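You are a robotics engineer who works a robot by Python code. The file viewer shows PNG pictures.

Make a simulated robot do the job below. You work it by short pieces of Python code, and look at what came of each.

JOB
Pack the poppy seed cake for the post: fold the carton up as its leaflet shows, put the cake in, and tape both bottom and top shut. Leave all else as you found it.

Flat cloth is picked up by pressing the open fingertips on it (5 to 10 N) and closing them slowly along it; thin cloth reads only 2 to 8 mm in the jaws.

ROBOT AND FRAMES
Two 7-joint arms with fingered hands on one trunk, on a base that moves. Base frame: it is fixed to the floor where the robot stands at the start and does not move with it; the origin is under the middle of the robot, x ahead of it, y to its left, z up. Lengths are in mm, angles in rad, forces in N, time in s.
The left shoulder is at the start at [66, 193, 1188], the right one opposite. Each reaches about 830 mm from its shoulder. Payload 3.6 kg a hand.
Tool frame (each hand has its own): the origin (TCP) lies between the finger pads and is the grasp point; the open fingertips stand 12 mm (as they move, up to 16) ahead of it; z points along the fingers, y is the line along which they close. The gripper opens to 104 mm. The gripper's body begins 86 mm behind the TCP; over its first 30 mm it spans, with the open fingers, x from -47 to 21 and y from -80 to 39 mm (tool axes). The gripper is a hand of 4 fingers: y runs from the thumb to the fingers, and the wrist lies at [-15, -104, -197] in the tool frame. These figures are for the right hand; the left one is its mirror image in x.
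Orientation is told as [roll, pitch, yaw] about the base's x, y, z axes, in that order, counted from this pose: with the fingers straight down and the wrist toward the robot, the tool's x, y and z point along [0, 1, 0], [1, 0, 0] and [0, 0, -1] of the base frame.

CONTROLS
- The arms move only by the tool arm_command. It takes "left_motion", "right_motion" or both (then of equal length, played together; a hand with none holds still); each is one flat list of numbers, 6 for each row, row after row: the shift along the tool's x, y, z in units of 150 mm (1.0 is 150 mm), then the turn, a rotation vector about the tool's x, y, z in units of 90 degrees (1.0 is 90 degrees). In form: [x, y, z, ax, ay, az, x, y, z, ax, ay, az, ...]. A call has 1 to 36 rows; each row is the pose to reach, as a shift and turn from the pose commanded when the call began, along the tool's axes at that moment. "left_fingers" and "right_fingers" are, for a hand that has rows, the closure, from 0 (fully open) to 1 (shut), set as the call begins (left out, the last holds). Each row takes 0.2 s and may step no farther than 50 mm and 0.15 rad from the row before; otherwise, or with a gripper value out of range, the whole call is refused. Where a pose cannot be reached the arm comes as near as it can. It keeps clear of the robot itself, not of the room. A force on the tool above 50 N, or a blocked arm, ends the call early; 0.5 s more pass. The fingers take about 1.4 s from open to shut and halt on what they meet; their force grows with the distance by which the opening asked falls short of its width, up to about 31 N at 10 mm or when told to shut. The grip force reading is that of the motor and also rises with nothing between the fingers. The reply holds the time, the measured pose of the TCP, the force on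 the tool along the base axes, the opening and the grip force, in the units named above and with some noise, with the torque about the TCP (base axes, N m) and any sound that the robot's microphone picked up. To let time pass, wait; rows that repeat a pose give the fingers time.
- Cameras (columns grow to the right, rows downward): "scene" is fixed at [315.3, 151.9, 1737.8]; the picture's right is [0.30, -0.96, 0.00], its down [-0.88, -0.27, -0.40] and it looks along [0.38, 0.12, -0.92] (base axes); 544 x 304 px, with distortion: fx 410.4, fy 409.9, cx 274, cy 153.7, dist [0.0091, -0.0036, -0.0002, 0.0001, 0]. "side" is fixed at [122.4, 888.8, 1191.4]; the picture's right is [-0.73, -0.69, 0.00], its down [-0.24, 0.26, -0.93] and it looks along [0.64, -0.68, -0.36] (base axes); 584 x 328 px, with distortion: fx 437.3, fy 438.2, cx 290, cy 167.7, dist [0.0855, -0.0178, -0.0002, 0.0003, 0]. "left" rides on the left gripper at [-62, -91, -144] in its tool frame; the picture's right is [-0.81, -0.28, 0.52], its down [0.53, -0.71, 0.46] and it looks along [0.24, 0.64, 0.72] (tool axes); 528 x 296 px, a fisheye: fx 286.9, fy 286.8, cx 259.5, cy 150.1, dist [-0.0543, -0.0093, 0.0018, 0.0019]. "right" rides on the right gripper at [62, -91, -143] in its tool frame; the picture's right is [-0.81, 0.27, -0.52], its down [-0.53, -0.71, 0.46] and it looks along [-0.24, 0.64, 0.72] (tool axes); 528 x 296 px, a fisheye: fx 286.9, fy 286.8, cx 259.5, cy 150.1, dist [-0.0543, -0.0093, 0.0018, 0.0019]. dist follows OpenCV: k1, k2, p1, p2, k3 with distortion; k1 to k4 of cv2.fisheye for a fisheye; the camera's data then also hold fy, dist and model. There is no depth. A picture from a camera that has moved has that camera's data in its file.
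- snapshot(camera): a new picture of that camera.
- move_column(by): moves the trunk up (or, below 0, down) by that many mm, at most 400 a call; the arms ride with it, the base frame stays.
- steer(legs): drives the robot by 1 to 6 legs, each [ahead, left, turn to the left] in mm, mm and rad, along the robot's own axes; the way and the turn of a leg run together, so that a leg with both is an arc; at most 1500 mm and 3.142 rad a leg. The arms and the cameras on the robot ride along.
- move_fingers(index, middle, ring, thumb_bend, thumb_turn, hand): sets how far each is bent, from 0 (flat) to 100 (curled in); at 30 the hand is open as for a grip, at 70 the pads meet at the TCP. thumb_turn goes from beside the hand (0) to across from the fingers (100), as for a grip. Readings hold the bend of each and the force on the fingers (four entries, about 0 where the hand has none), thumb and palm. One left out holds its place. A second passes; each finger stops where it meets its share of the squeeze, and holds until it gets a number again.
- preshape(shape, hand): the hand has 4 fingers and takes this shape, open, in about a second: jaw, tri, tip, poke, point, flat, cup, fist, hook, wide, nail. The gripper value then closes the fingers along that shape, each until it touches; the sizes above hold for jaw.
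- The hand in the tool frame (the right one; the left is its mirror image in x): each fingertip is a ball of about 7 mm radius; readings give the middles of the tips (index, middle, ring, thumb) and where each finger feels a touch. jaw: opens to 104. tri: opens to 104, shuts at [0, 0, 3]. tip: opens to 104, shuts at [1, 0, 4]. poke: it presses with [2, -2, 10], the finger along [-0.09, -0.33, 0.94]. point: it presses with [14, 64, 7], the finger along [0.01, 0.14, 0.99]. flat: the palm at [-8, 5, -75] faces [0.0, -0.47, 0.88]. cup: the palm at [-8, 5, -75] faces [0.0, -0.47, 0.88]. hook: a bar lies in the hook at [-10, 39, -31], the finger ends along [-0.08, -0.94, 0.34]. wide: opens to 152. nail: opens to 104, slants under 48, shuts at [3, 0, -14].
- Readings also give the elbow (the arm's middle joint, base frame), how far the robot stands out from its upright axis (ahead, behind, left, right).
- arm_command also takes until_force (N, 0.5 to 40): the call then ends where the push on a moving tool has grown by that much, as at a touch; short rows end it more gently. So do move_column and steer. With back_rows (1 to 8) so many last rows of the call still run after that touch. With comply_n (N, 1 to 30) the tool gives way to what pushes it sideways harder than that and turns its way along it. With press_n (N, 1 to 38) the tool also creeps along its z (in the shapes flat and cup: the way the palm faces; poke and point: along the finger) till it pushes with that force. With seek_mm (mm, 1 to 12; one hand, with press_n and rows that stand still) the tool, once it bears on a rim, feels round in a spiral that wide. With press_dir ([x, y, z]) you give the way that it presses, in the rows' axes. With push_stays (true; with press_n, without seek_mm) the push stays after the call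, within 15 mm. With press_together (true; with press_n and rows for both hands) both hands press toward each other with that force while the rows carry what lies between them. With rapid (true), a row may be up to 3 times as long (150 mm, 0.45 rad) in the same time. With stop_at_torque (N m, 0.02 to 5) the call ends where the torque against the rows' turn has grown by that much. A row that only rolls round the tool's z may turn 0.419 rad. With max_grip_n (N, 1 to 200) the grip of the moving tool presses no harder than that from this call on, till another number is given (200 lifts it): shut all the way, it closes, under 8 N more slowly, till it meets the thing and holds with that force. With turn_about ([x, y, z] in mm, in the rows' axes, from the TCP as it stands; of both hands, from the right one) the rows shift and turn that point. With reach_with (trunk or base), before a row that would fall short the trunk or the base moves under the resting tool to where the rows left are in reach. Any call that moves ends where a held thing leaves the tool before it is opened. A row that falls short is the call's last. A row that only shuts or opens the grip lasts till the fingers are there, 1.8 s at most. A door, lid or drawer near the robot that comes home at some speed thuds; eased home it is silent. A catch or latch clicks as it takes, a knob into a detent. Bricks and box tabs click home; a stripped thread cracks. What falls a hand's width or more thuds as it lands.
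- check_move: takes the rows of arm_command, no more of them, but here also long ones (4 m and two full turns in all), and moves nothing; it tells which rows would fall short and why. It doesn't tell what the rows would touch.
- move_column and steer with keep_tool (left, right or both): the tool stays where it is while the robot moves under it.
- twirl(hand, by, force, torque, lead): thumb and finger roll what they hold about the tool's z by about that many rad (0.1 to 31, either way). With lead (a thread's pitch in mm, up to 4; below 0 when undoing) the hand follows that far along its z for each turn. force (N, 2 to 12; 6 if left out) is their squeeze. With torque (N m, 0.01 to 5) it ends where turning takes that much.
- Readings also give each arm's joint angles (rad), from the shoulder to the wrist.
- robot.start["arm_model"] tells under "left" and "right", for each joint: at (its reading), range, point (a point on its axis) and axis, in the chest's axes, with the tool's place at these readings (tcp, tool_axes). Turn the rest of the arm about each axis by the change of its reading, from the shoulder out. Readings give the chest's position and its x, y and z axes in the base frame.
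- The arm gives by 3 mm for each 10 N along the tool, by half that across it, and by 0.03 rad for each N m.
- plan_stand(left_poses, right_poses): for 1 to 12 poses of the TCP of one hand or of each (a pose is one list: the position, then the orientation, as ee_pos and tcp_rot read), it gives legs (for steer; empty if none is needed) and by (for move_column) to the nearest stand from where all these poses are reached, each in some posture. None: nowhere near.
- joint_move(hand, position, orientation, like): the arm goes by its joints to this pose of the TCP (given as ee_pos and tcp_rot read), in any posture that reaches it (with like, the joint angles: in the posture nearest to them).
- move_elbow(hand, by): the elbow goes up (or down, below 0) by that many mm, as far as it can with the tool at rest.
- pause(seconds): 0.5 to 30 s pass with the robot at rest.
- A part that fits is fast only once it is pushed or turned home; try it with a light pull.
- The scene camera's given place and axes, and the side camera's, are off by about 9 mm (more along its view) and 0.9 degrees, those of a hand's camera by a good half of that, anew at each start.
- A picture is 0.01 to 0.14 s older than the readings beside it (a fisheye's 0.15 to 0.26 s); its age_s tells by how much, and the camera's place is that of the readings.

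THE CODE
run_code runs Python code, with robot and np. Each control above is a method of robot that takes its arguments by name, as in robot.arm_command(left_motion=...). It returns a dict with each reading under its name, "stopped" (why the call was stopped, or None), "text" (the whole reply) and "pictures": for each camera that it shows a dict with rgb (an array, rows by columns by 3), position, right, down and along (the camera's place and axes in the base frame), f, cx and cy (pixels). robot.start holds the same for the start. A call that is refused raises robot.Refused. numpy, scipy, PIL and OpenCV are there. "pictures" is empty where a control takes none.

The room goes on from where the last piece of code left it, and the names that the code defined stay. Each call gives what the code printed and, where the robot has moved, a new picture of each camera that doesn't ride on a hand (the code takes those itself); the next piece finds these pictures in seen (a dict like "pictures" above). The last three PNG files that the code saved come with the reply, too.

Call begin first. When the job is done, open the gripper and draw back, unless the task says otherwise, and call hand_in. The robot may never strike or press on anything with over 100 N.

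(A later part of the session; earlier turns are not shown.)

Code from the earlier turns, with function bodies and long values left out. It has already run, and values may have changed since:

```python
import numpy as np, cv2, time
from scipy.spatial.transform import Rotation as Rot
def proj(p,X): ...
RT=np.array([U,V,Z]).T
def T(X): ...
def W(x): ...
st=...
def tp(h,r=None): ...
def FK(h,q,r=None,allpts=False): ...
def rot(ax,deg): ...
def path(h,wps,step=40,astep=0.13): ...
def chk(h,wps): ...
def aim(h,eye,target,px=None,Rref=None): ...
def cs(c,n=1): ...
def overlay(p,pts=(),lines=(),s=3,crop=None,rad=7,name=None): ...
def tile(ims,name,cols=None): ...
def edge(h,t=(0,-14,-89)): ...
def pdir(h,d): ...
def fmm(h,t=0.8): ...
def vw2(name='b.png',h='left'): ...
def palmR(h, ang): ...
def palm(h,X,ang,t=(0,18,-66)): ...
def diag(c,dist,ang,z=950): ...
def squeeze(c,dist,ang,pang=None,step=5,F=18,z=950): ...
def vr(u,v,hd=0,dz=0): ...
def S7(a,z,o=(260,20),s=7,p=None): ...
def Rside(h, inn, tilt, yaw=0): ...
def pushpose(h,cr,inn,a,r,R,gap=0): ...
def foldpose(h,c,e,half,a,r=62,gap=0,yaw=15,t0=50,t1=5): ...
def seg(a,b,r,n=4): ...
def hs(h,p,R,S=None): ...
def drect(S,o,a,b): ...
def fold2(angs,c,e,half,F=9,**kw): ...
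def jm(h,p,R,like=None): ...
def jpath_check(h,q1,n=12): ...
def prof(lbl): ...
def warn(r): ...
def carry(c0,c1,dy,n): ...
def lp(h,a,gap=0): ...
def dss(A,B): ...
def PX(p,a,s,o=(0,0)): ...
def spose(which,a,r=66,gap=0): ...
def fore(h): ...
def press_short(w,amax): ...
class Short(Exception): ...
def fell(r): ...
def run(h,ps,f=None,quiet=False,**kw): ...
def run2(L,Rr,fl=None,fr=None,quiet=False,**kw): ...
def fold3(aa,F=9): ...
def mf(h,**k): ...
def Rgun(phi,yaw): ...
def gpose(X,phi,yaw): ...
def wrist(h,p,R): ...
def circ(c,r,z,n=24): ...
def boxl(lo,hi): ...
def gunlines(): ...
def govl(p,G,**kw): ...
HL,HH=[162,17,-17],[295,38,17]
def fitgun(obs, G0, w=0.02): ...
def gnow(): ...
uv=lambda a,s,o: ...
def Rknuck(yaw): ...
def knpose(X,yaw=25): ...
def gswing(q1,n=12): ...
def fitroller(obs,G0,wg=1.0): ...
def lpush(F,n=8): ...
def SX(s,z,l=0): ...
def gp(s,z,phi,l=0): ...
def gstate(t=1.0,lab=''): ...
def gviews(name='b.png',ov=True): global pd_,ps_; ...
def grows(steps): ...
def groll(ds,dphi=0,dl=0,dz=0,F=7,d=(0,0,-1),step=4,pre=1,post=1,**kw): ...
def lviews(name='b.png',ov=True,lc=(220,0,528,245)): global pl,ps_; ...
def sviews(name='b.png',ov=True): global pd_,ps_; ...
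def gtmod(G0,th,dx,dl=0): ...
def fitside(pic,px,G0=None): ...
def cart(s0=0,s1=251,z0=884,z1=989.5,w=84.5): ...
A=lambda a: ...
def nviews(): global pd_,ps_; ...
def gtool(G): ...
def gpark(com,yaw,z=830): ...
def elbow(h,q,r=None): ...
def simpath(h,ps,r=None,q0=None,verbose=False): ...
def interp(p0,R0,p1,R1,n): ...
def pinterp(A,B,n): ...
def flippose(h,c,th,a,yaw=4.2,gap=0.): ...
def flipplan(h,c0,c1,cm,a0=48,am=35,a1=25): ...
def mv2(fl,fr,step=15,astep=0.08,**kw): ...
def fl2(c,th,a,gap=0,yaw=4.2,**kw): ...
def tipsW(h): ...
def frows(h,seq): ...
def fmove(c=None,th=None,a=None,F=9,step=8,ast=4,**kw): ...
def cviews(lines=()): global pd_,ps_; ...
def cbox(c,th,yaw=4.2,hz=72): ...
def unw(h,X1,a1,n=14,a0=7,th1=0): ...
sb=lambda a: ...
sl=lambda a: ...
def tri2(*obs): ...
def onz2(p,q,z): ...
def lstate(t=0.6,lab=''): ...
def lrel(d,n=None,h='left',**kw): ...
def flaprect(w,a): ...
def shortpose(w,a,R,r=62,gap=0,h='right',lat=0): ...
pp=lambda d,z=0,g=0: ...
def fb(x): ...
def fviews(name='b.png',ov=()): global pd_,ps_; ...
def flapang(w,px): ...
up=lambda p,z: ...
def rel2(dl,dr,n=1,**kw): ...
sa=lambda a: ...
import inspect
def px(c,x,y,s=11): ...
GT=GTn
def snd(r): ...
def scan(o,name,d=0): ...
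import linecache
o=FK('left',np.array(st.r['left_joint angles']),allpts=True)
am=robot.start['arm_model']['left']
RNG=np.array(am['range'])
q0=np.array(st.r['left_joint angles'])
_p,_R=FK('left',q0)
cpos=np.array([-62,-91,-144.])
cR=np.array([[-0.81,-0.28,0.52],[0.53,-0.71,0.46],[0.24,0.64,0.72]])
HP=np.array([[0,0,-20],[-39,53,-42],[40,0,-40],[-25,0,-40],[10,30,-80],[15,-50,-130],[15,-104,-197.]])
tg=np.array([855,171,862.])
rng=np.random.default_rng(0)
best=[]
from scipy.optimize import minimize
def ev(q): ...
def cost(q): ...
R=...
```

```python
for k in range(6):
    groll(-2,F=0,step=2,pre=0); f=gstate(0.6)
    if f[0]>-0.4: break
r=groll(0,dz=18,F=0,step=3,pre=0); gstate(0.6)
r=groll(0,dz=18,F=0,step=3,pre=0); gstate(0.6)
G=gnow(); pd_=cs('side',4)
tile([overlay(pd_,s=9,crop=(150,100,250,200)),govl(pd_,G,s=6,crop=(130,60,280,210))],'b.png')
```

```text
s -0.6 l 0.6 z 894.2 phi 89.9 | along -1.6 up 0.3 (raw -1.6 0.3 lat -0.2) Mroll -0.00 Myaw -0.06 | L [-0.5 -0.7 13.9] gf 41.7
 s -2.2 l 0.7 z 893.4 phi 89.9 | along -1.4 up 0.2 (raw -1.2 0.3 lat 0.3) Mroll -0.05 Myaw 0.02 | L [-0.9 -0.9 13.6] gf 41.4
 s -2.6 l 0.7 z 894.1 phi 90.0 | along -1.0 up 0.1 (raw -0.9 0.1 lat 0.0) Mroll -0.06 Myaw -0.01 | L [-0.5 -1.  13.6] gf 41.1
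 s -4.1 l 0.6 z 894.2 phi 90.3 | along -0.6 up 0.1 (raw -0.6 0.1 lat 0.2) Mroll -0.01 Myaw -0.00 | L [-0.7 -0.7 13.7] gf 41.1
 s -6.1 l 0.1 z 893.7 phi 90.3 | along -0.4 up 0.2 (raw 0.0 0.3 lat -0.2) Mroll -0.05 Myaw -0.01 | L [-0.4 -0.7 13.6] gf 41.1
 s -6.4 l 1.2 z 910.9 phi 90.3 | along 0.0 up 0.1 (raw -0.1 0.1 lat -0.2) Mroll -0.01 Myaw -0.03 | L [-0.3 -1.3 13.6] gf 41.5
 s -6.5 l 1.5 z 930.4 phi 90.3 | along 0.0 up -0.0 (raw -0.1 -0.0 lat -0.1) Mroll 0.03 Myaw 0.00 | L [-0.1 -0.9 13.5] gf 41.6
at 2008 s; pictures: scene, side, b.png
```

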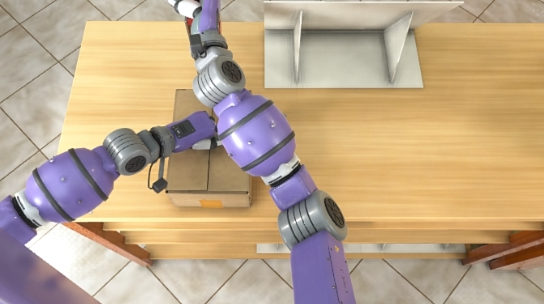

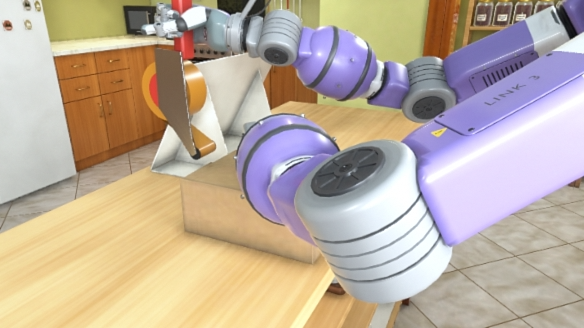

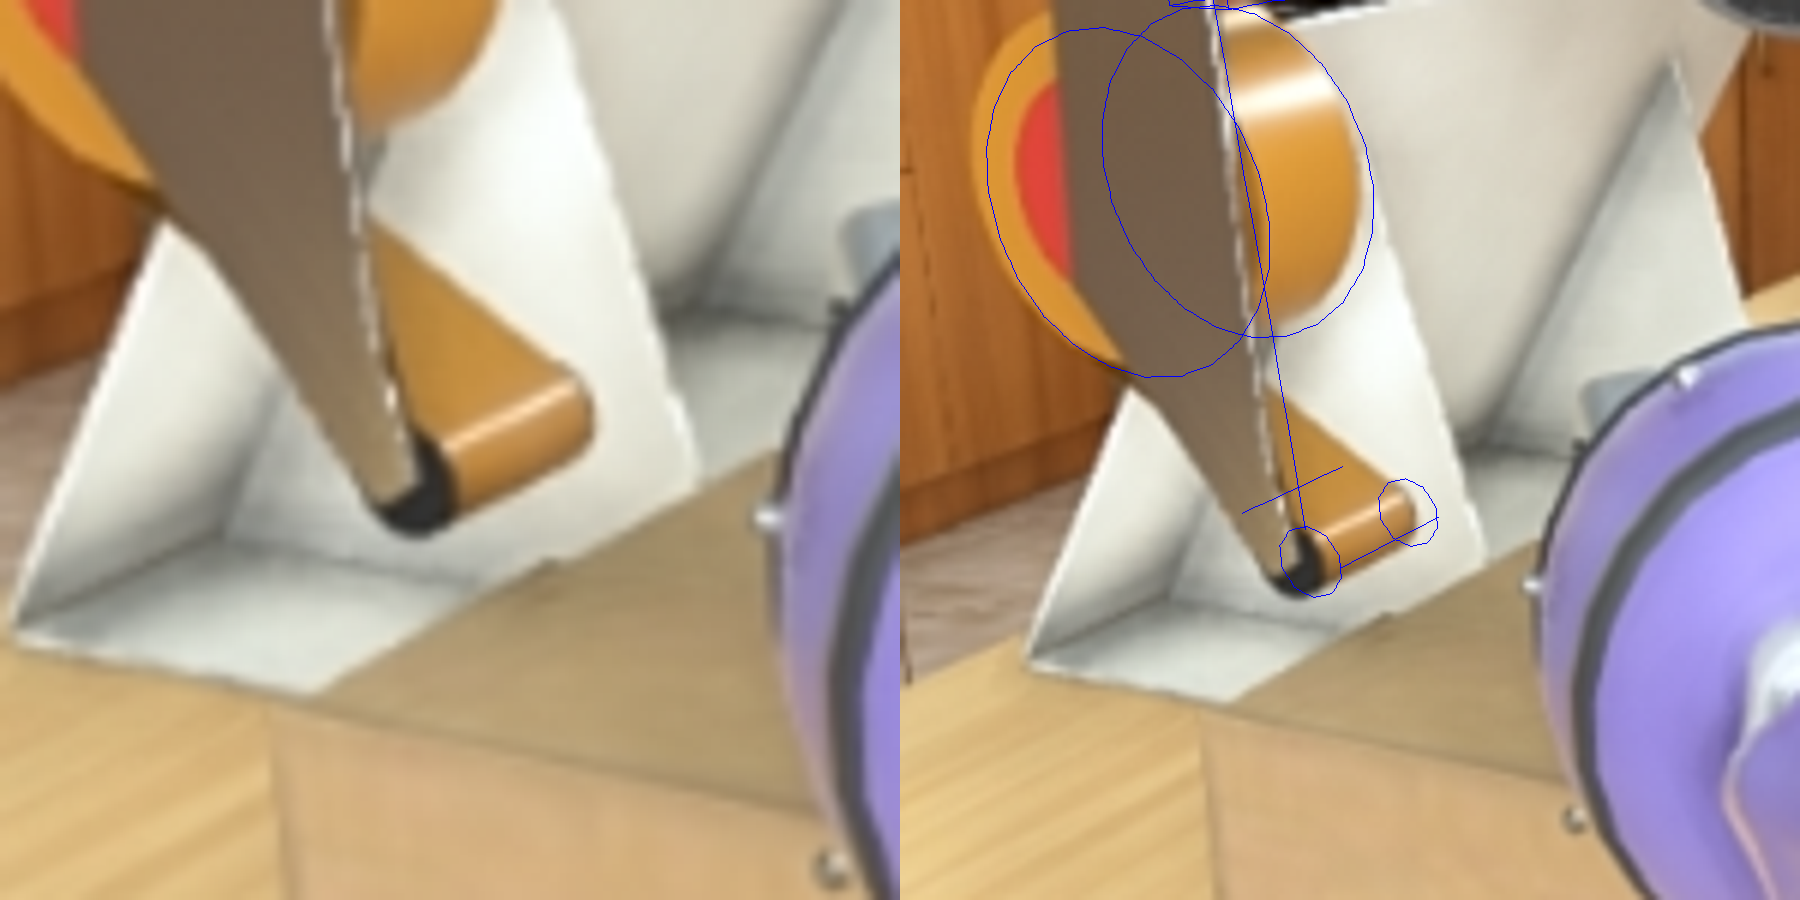

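```python
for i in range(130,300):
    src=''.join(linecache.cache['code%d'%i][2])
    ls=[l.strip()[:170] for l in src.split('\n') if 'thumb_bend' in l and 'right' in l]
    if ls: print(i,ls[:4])
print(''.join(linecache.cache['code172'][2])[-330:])
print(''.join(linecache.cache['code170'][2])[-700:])
for k in ['right_bend','right_finger forces','right_fingertips','right_touch']: print(k,st.r[k])
print('thumb tip in gun frame',GT['R'].T@(np.array(st.r['right_fingertips'][3])-GT['p']), [ (GT['R'].T@(np.array(t)-GT['p'])).round() for t in st.r['right_touch'] if t is not None], HL,HH)
pr=cs('right',2); govl(pr,gnow(),s=3,name='a.png');None
```

```text
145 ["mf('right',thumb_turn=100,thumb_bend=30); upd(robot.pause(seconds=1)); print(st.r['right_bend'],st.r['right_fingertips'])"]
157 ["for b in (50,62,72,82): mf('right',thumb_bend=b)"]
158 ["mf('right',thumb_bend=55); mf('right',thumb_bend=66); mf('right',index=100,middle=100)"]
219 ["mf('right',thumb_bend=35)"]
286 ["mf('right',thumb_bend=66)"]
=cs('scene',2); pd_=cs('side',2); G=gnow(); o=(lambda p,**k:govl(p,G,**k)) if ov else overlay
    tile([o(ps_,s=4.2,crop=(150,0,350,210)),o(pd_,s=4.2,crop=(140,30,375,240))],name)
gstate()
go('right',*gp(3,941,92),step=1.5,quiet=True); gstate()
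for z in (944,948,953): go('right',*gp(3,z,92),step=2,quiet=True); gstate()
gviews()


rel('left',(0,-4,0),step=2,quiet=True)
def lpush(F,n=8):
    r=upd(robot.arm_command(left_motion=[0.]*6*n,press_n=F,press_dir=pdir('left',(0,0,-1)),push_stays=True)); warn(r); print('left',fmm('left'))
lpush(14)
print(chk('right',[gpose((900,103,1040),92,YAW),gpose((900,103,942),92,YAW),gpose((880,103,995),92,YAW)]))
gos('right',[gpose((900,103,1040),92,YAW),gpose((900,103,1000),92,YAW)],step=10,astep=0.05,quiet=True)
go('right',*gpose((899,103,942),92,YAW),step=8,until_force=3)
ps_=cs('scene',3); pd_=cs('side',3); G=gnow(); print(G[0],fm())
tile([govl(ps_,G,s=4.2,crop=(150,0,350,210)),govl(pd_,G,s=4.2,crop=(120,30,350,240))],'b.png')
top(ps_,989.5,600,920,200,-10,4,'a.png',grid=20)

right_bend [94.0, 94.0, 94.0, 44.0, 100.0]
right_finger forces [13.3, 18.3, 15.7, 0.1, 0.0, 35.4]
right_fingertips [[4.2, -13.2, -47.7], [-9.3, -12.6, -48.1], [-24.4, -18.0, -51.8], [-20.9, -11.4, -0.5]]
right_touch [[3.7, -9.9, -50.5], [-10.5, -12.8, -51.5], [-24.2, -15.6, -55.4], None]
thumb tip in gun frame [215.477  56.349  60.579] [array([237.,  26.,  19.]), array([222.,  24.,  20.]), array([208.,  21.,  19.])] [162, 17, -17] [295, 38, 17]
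at 2008 s; pictures: a.png
```

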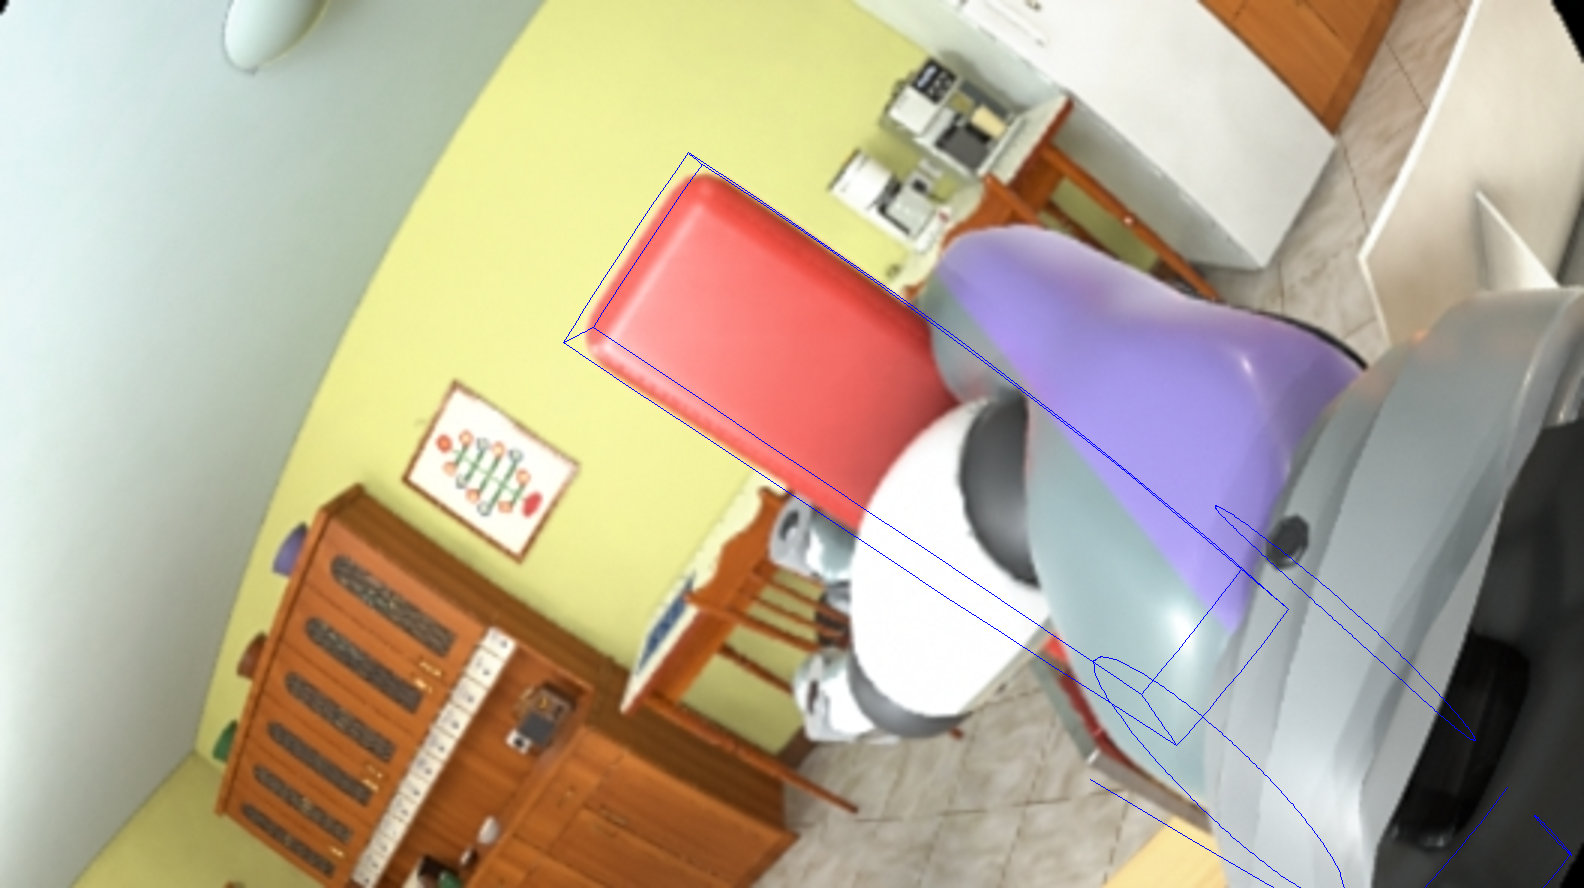

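```python
mf('right',index=100,middle=100,ring=100)
pd_=cs('side',4); G=gnow(); pc=proj(pd_,W(G[0]+G[1]@[0,0,26]))[0]; print(pc)
tile([overlay(pd_,s=16,crop=(175,130,225,180)),govl(pd_,G,s=16,crop=(175,130,225,180))],'b.png')
for ph in (98,103,108): print(ph,chk('right',[gp(-22,930,ph),gp(-22,858,ph)]))
o=simpath('right',[gp(-22,930,97),gp(-22,930,103),gp(-22,890,103),gp(-22,858,103),gp(10,858,103),gp(30,858,103)],verbose=True)
```

```text
{'index': 100, 'middle': 100, 'ring': 100} [94.0, 94.0, 94.0, 43.0, 100.0] [[5.2, -13.0, -48.4], [-9.3, -12.6, -48.1], [-24.4, -18.0, -51.8], [-20.0, -10.7, -0.8]] [14.1, 18.9, 15.8, 0.0, 0.0, 36.5] [[4.2, -10.4, -51.2], [-10.4, -13.4, -51.3], [-23.5, -15.9, -54.8], None] None
[198.02  153.332]
98 ['every row is in reach']
103 ['every row is in reach']
108 ['right hand would fall short: row 2 (row 2: the arm is stretched; short by 22.0 mm and 0.0 rad; the last pose is in reach with the trunk moved by -50.0 mm; with reach_with the robot looks for a place from which the rows are in reach)']
0.0 [ 1.59  0.01 -0.73  0.97 -0.08 -0.46  2.31] [ 529.  -21. 1076.]
0.0 [ 1.71 -0.04 -0.78  0.75  0.13 -0.43  2.22] [ 539.   -7. 1109.]
0.0 [ 1.64 -0.06 -0.75  0.71  0.02 -0.35  2.26] [ 533.   -1. 1091.]
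0.0 [ 1.6  -0.09 -0.7   0.64 -0.08 -0.27  2.3 ] [ 528.    8. 1080.]
0.0 [ 1.47 -0.   -0.71  0.97 -0.09 -0.45  2.29] [ 513.  -19. 1040.]
0.0 [ 1.4   0.03 -0.71  1.12 -0.1  -0.53  2.29] [ 504.  -30. 1023.]
at 2009 s; pictures: scene, side, b.png
```

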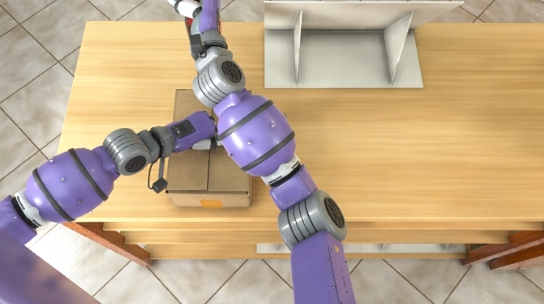

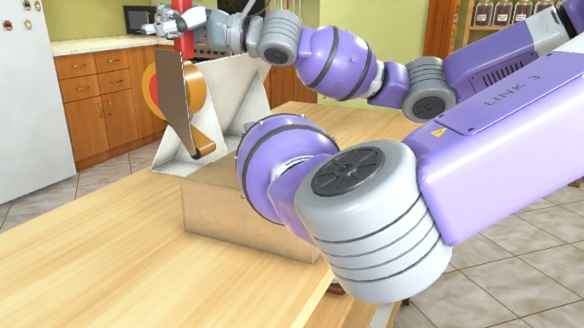

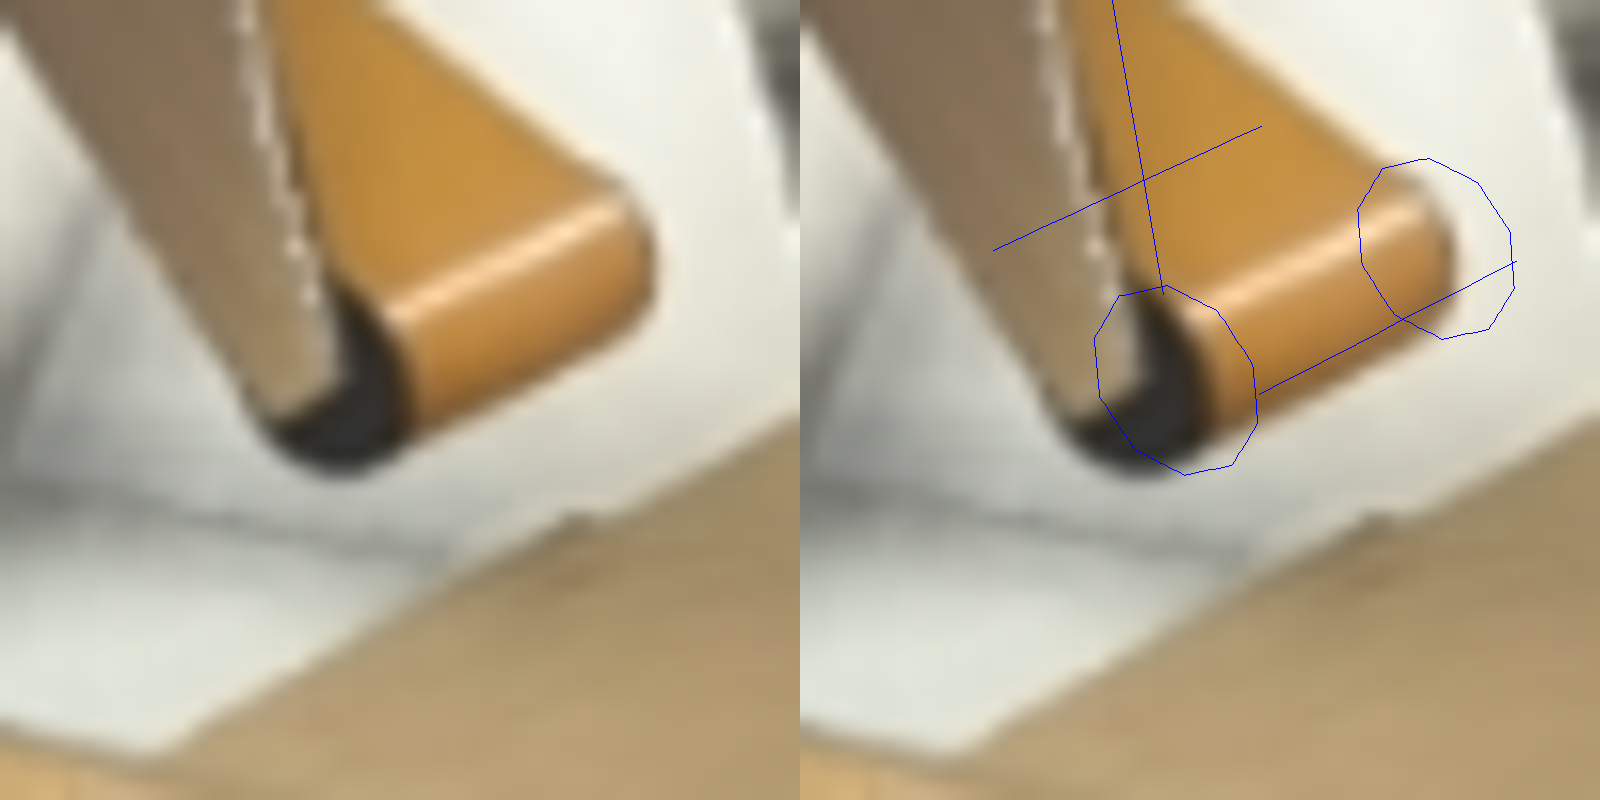

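```python
GT0={k:v.copy() for k,v in GT.items()}
g=fitside(pd_,pc+np.array([-46,5])/16)
def gyaw(G0,a):
    R=G0['R']@rot(np.array([1.,0,0]),a); c=np.array([0,0,0.]); return dict(p=G0['p']+G0['R']@c-R@c,R=R)
GT=gyaw(g,2.2); gstate(0.5)
ps=path('right',[gp(-23,932,90),gp(-23,930,102)],step=6,astep=0.04); run('right',ps,quiet=True); gstate(0.5)
G=gnow(); pd_=cs('side',3); tile([govl(pd_,G,s=6,crop=(110,60,260,210))],'a.png')
r=run('right',path('right',[gp(-23,857,102)],step=6),until_force=3); gstate(0.6)
G=gnow(); pd_=cs('side',3); ps_=cs('scene',2)
tile([govl(pd_,G,s=6,crop=(110,70,260,220)),govl(ps_,G,s=4.5,crop=(120,0,320,200))],'b.png')
```

```text
swing -1.7 deg slip -0.8 | s -13.1 l 1.5 z 928.7 phi 88.6
 s -13.1 l 1.5 z 928.8 phi 88.6 | along -0.2 up -0.1 (raw 0.1 -0.1 lat 0.2) Mroll 0.02 Myaw -0.01 | L [-0.4 -0.8 13.7] gf 42.6
 s -23.1 l -2.9 z 930.3 phi 101.8 | along -0.1 up 0.2 (raw 0.1 0.3 lat 0.1) Mroll -0.04 Myaw -0.02 | L [-0.1 -0.6 13.5] gf 42.4
right T [ 991.4  224.8 1074.5] x [ 0.14 -0.02  0.99] y [ 0.79 -0.61 -0.12] z [ 0.6   0.79 -0.07] F [ 0.6 -0.3 -4.1] M [ 0.21 -0.19  0.02] gap 38.1 gf 42.2 ff [14.0, 18.7, 16.2, 0.0, 0.0, 36.1] q [ 1.66 -0.03 -0.98  0.66 -0.17 -0.34  2.68]
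  > left_touch: [-, [10.4, 7.6, -28.3], -, -]
  > right_touch: [[5.0, -10.1, -51.3], [-9.7, -13.8, -51.2], [-24.0, -14.8, -55.0], -]
 s -23.7 l 2.2 z 856.2 phi 101.9 | along -0.1 up 0.0 (raw 0.0 0.1 lat 0.5) Mroll -0.01 Myaw 0.01 | L [-0.8 -0.9 13.8] gf 42.8
at 2017 s; pictures: scene, side, a.png, b.png
```

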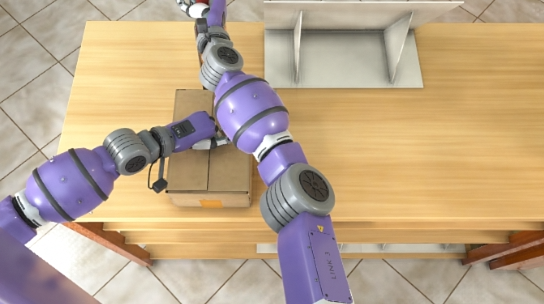

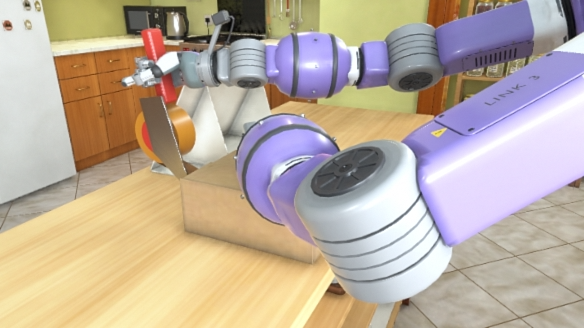

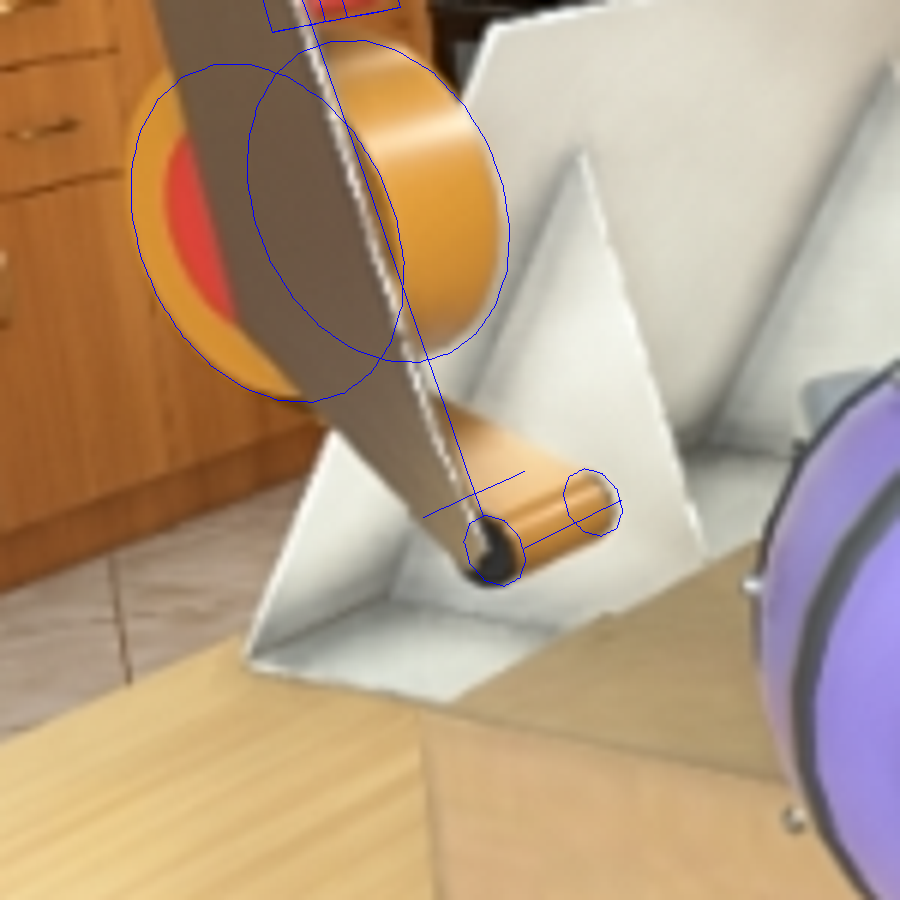

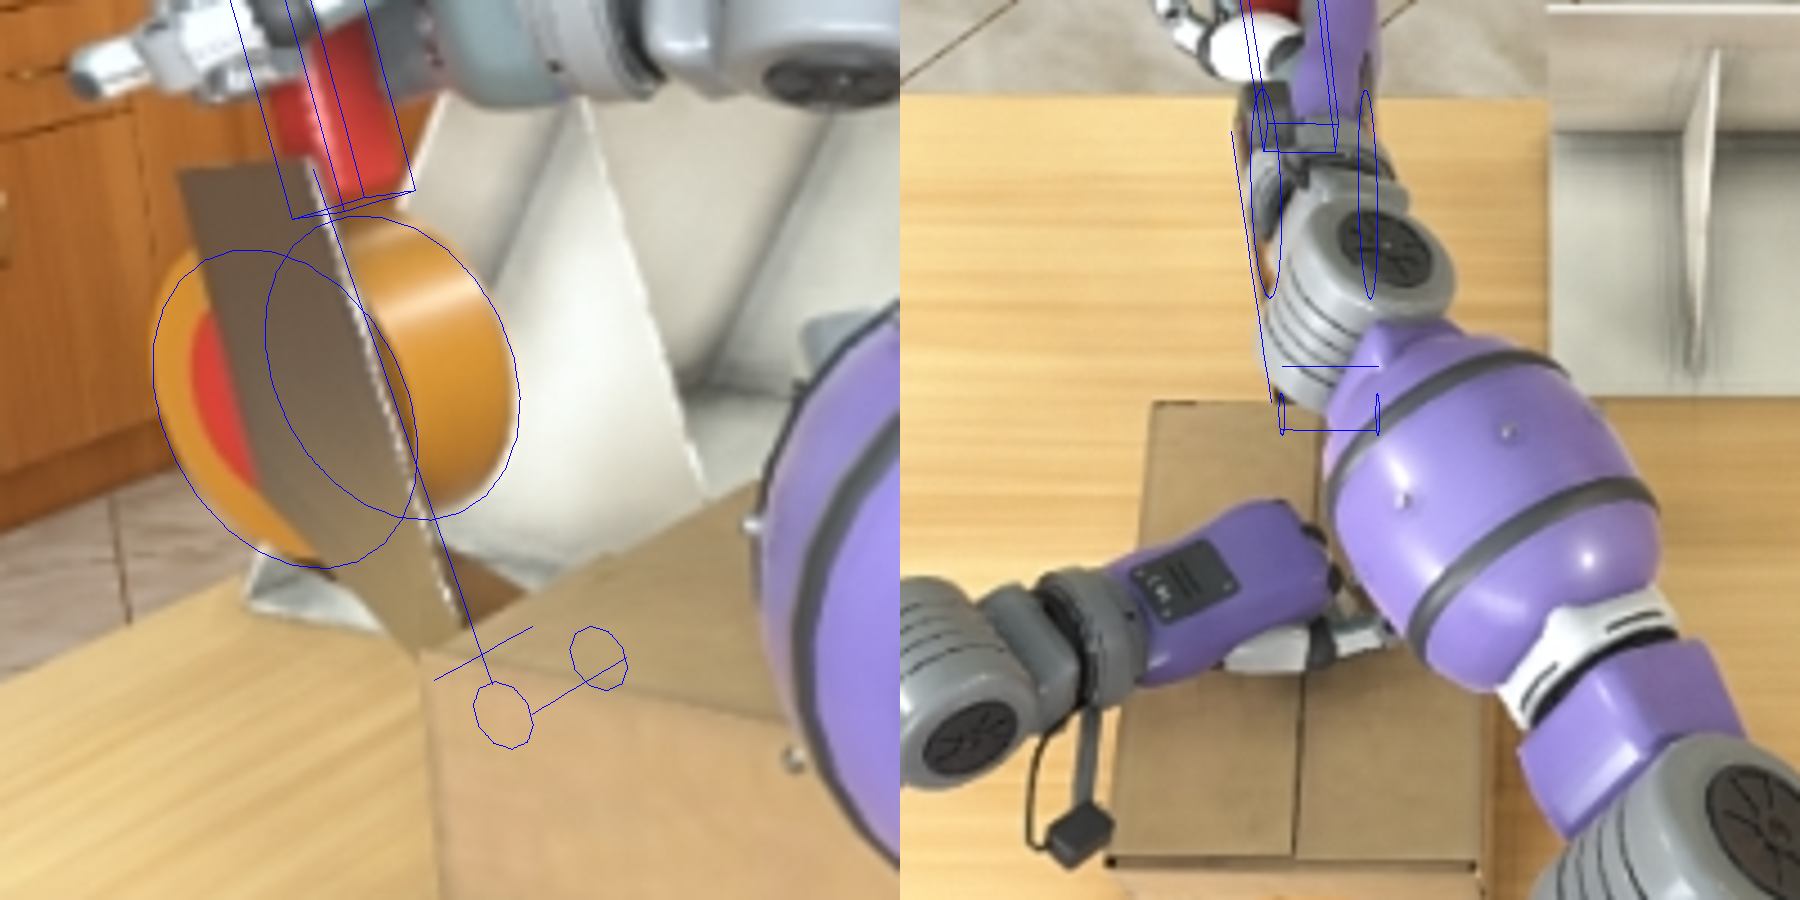

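```python
groll(6,dl=-1,F=0,step=2,pre=0); gstate(0.5)
for k in range(16):
    r=groll(3,F=0,step=1.5,pre=0,post=1); f=gstate(0.5)
    if f[0]<-5.2: break
G=gnow(); pd_=cs('side',3); ps_=cs('scene',2)
tile([govl(pd_,G,s=6,crop=(110,70,260,220)),govl(ps_,G,s=4.5,crop=(120,20,320,220))],'b.png')
print(st.r['right_finger forces'],st.r['right_joint angles'])
```

```text
s -17.8 l -0.4 z 856.3 phi 102.0 | along -0.1 up -0.1 (raw -0.0 -0.1 lat 0.1) Mroll -0.02 Myaw -0.01 | L [-0.2 -1.1 13.4] gf 43.0
 s -15.2 l 1.4 z 855.5 phi 101.9 | along -0.2 up 0.0 (raw 0.1 0.2 lat 0.0) Mroll -0.01 Myaw -0.01 | L [-0.2 -0.9 13.4] gf 42.3
 s -13.5 l 1.5 z 857.2 phi 101.7 | along -0.7 up 0.2 (raw -0.5 0.2 lat 0.0) Mroll 0.02 Myaw -0.01 | L [-0.1 -1.  13.5] gf 42.6
 s -10.9 l 0.1 z 854.9 phi 101.6 | along -1.2 up 0.1 (raw -1.3 0.0 lat -0.0) Mroll -0.04 Myaw 0.04 | L [-0.4 -1.1 14. ] gf 43.1
 s -6.3 l 1.6 z 856.9 phi 101.6 | along -2.2 up 0.5 (raw -1.9 0.7 lat -0.2) Mroll -0.02 Myaw 0.01 | L [-0.6 -0.5 13.9] gf 43.7
 s -4.7 l 1.5 z 856.8 phi 101.6 | along -2.5 up 0.3 (raw -2.2 0.5 lat -0.6) Mroll -0.00 Myaw 0.03 | L [-0.9 -1.  14. ] gf 44.6
 s -2.4 l -0.1 z 856.4 phi 101.4 | along -3.5 up 1.0 (raw -3.5 1.0 lat 0.0) Mroll -0.03 Myaw -0.00 | L [-0.5 -1.  13.4] gf 45.5
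 s -1.0 l -1.3 z 856.0 phi 101.2 | along -3.6 up 0.5 (raw -3.5 0.5 lat 0.2) Mroll -0.03 Myaw 0.01 | L [-1.  -0.9 13.6] gf 45.5
 s 1.0 l -0.6 z 855.6 phi 101.0 | along -3.6 up 0.5 (raw -3.5 0.5 lat 0.0) Mroll -0.07 Myaw 0.03 | L [-1.  -0.5 14.2] gf 46.2
  !! heard: rip
 s 5.6 l -0.8 z 854.4 phi 101.0 | along -4.0 up 0.4 (raw -4.1 0.4 lat 0.0) Mroll 0.04 Myaw 0.05 | L [-1.  -0.9 13.7] gf 47.7
 s 8.0 l -1.0 z 854.8 phi 100.9 | along -4.4 up 0.5 (raw -4.4 0.5 lat -0.0) Mroll -0.01 Myaw 0.03 | L [-1.  -0.8 13.4] gf 49.3
 s 8.8 l -0.6 z 855.0 phi 100.7 | along -4.5 up 0.4 (raw -4.8 0.3 lat -0.0) Mroll 0.03 Myaw 0.05 | L [-1.1 -1.  14.3] gf 50.2
 s 12.0 l -1.6 z 853.7 phi 100.6 | along -5.1 up 0.8 (raw -5.2 0.8 lat -0.1) Mroll 0.01 Myaw 0.06 | L [-1.1 -1.  13.9] gf 51.2
 s 13.1 l 0.2 z 855.1 phi 100.7 | along -4.9 up 0.4 (raw -4.8 0.5 lat -0.1) Mroll 0.08 Myaw 0.09 | L [-1.5 -0.9 13.8] gf 52.7
 s 17.1 l -0.8 z 854.6 phi 100.4 | along -5.3 up 0.5 (raw -5.0 0.6 lat -0.8) Mroll 0.10 Myaw 0.10 | L [-1.1 -0.9 13.4] gf 53.1
[14.5, 20.6, 35.5, 0.0, 0.0, 35.1] [1.522, 0.113, -0.967, 1.087, -0.19, -0.552, 2.644]
at 2036 s; pictures: scene, side, b.png
```

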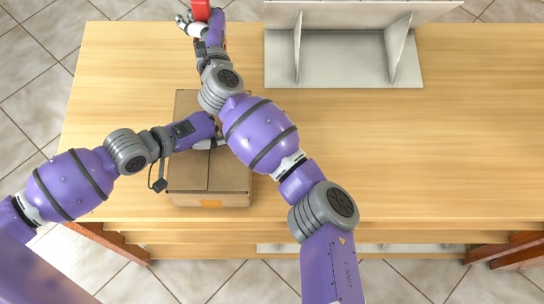

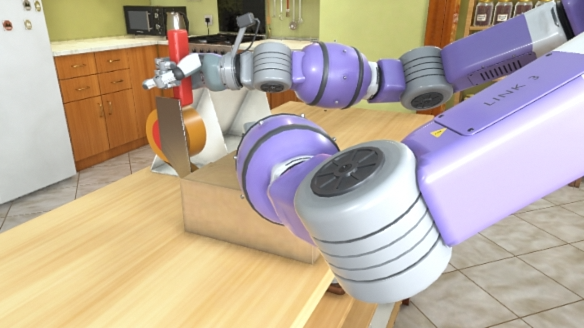

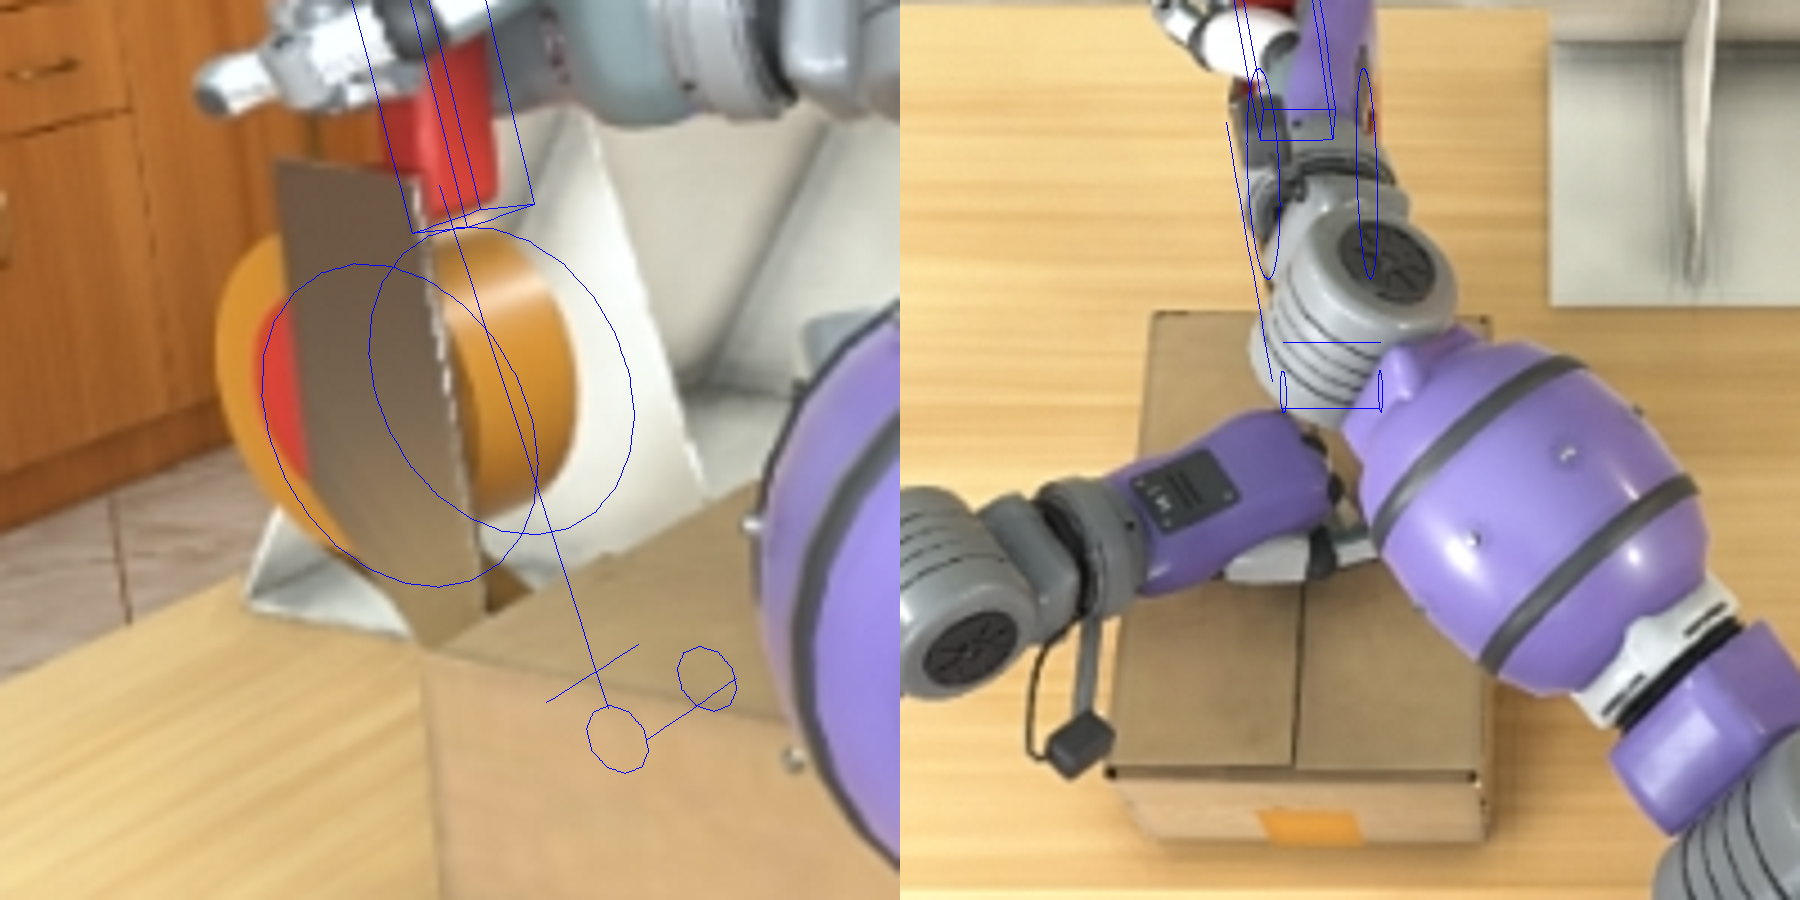

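```python
for k in range(4):
    r=groll(0.3,dz=12,F=0,step=2,pre=0,post=1); f=gstate(0.5)
    if f[0]>-4.3: 
        groll(2.5,F=0,step=1.5,pre=0); f=gstate(0.5)
G=gnow(); pd_=cs('side',4)
tile([overlay(pd_,s=9,crop=(150,110,250,210)),govl(pd_,G,s=6,crop=(130,70,280,220))],'b.png')
```

```text
!! heard: snap, rip
 s 17.5 l 0.0 z 865.9 phi 100.6 | along -4.8 up -0.6 (raw -5.0 -0.7 lat -0.4) Mroll 0.00 Myaw 0.04 | L [-1.1 -0.5 14.1] gf 52.0
  !! heard: rip
 s 17.6 l -0.2 z 878.8 phi 100.7 | along -4.5 up -0.5 (raw -4.9 -0.7 lat -0.5) Mroll -0.02 Myaw 0.06 | L [-1.5 -0.7 13.9] gf 53.3
 s 17.8 l -0.4 z 890.3 phi 100.7 | along -4.8 up 0.1 (raw -5.0 -0.0 lat 0.2) Mroll -0.03 Myaw 0.05 | L [-1.3 -0.8 14.2] gf 52.1
  !! heard: rip
 s 17.9 l -0.6 z 902.6 phi 100.8 | along -4.4 up -0.2 (raw -5.0 -0.5 lat -0.3) Mroll 0.03 Myaw 0.08 | L [-0.9 -0.7 13.7] gf 52.3
at 2044 s; pictures: scene, side, b.png
```

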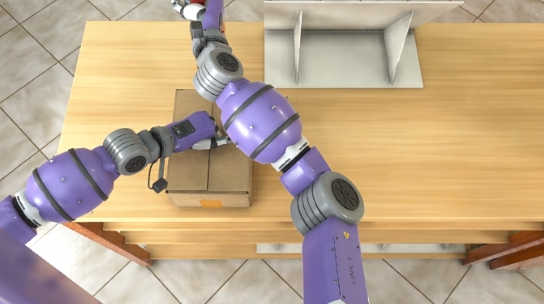

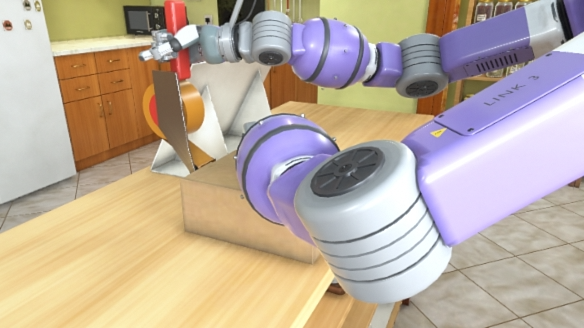

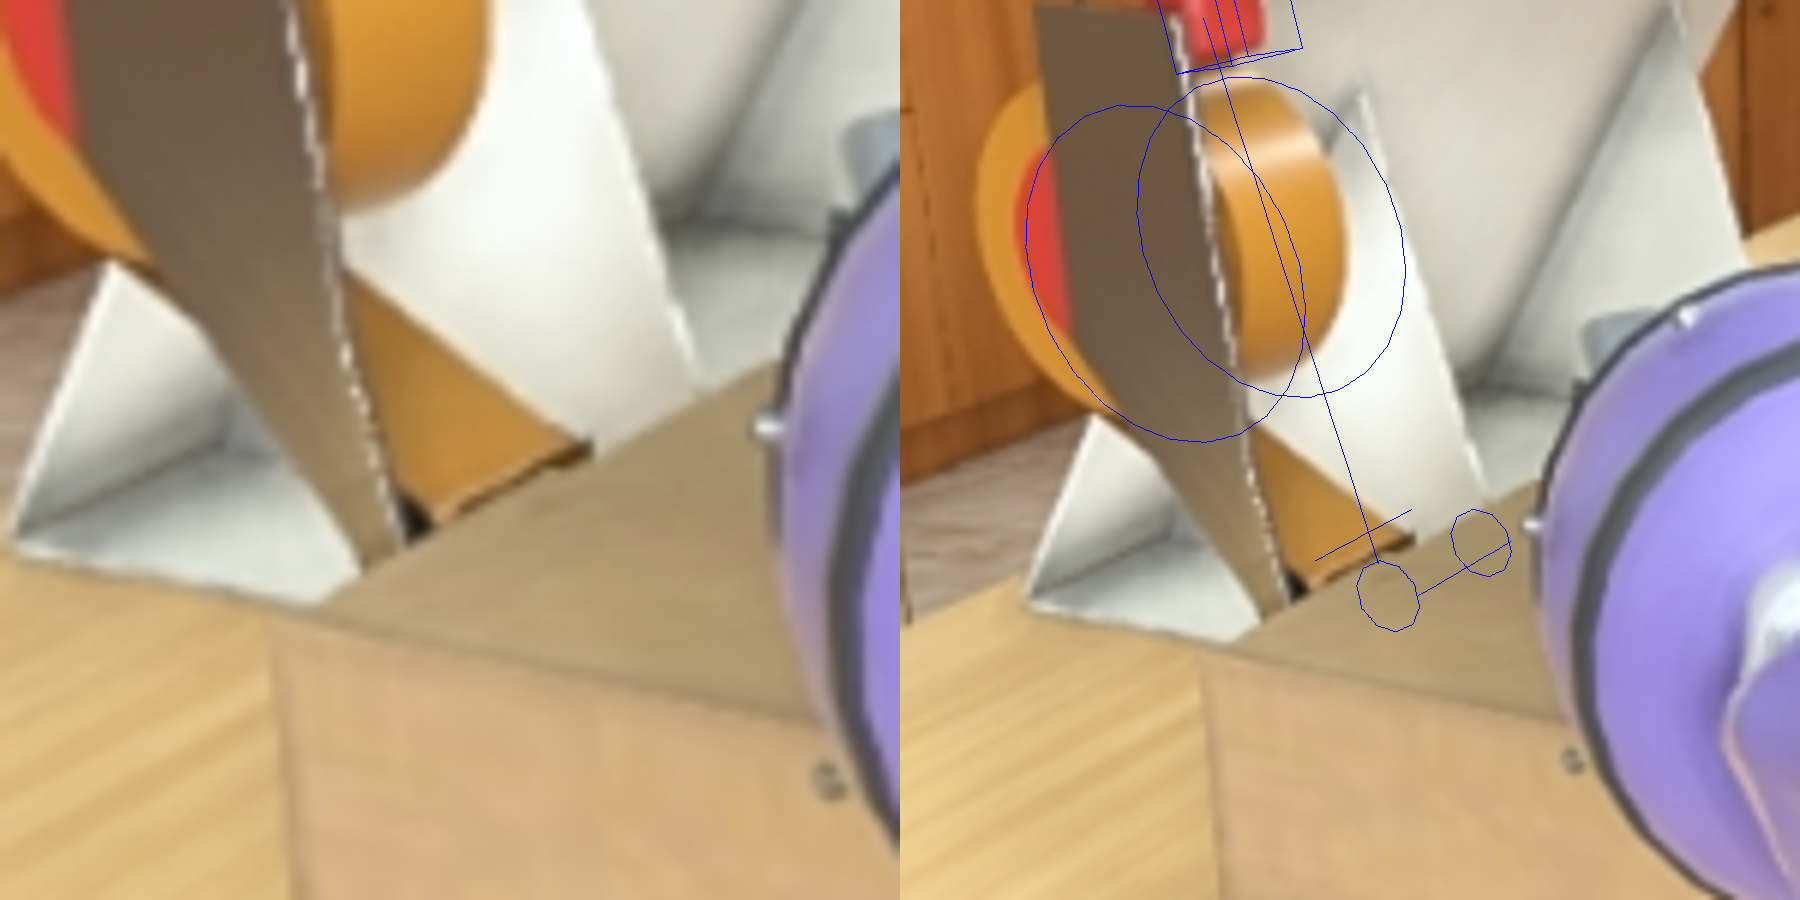

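```python
for k in range(2):
    r=groll(0,dz=3.5,F=0,step=2,pre=0,post=1); f=gstate(0.5)
for k in range(6):
    r=groll(-3,F=0,step=1.5,pre=0,post=1); f=gstate(0.5)
    if f[0]>-1.8: break
G=gnow(); pd_=cs('side',4)
tile([overlay(pd_,s=16,crop=(175,135,225,185)),govl(pd_,G,s=16,crop=(175,135,225,185))],'b.png')
```

```text
s 16.2 l 1.2 z 905.1 phi 100.8 | along -4.4 up -0.3 (raw -4.5 -0.4 lat -0.3) Mroll -0.01 Myaw 0.05 | L [-0.6 -1.2 13.9] gf 52.3
 s 17.2 l -0.4 z 910.9 phi 100.8 | along -4.5 up 0.8 (raw -3.9 1.1 lat -0.3) Mroll -0.00 Myaw -0.01 | L [-1.1 -0.9 13.9] gf 51.9
 s 16.7 l 0.1 z 911.6 phi 101.2 | along -4.1 up 1.1 (raw -3.9 1.2 lat -0.1) Mroll 0.01 Myaw 0.02 | L [-0.7 -0.9 14. ] gf 50.3
 s 15.4 l 1.1 z 909.3 phi 101.4 | along -3.4 up 1.0 (raw -3.1 1.1 lat -0.5) Mroll 0.00 Myaw 0.04 | L [-0.5 -0.6 13.4] gf 49.6
 s 12.3 l -0.4 z 910.6 phi 101.6 | along -2.5 up 0.9 (raw -2.3 1.0 lat 0.1) Mroll -0.03 Myaw 0.02 | L [-1.1 -1.1 13.7] gf 47.4
 s 9.4 l -0.2 z 911.7 phi 101.8 | along -2.0 up 1.0 (raw -2.0 1.0 lat 0.1) Mroll 0.01 Myaw 0.02 | L [-0.8 -0.7 13.8] gf 47.0
 s 8.7 l 0.3 z 912.0 phi 102.0 | along -1.5 up 0.7 (raw -1.3 0.9 lat -0.0) Mroll -0.04 Myaw 0.02 | L [-0.7 -0.6 13.9] gf 45.9
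at 2053 s; pictures: scene, side, b.png
```

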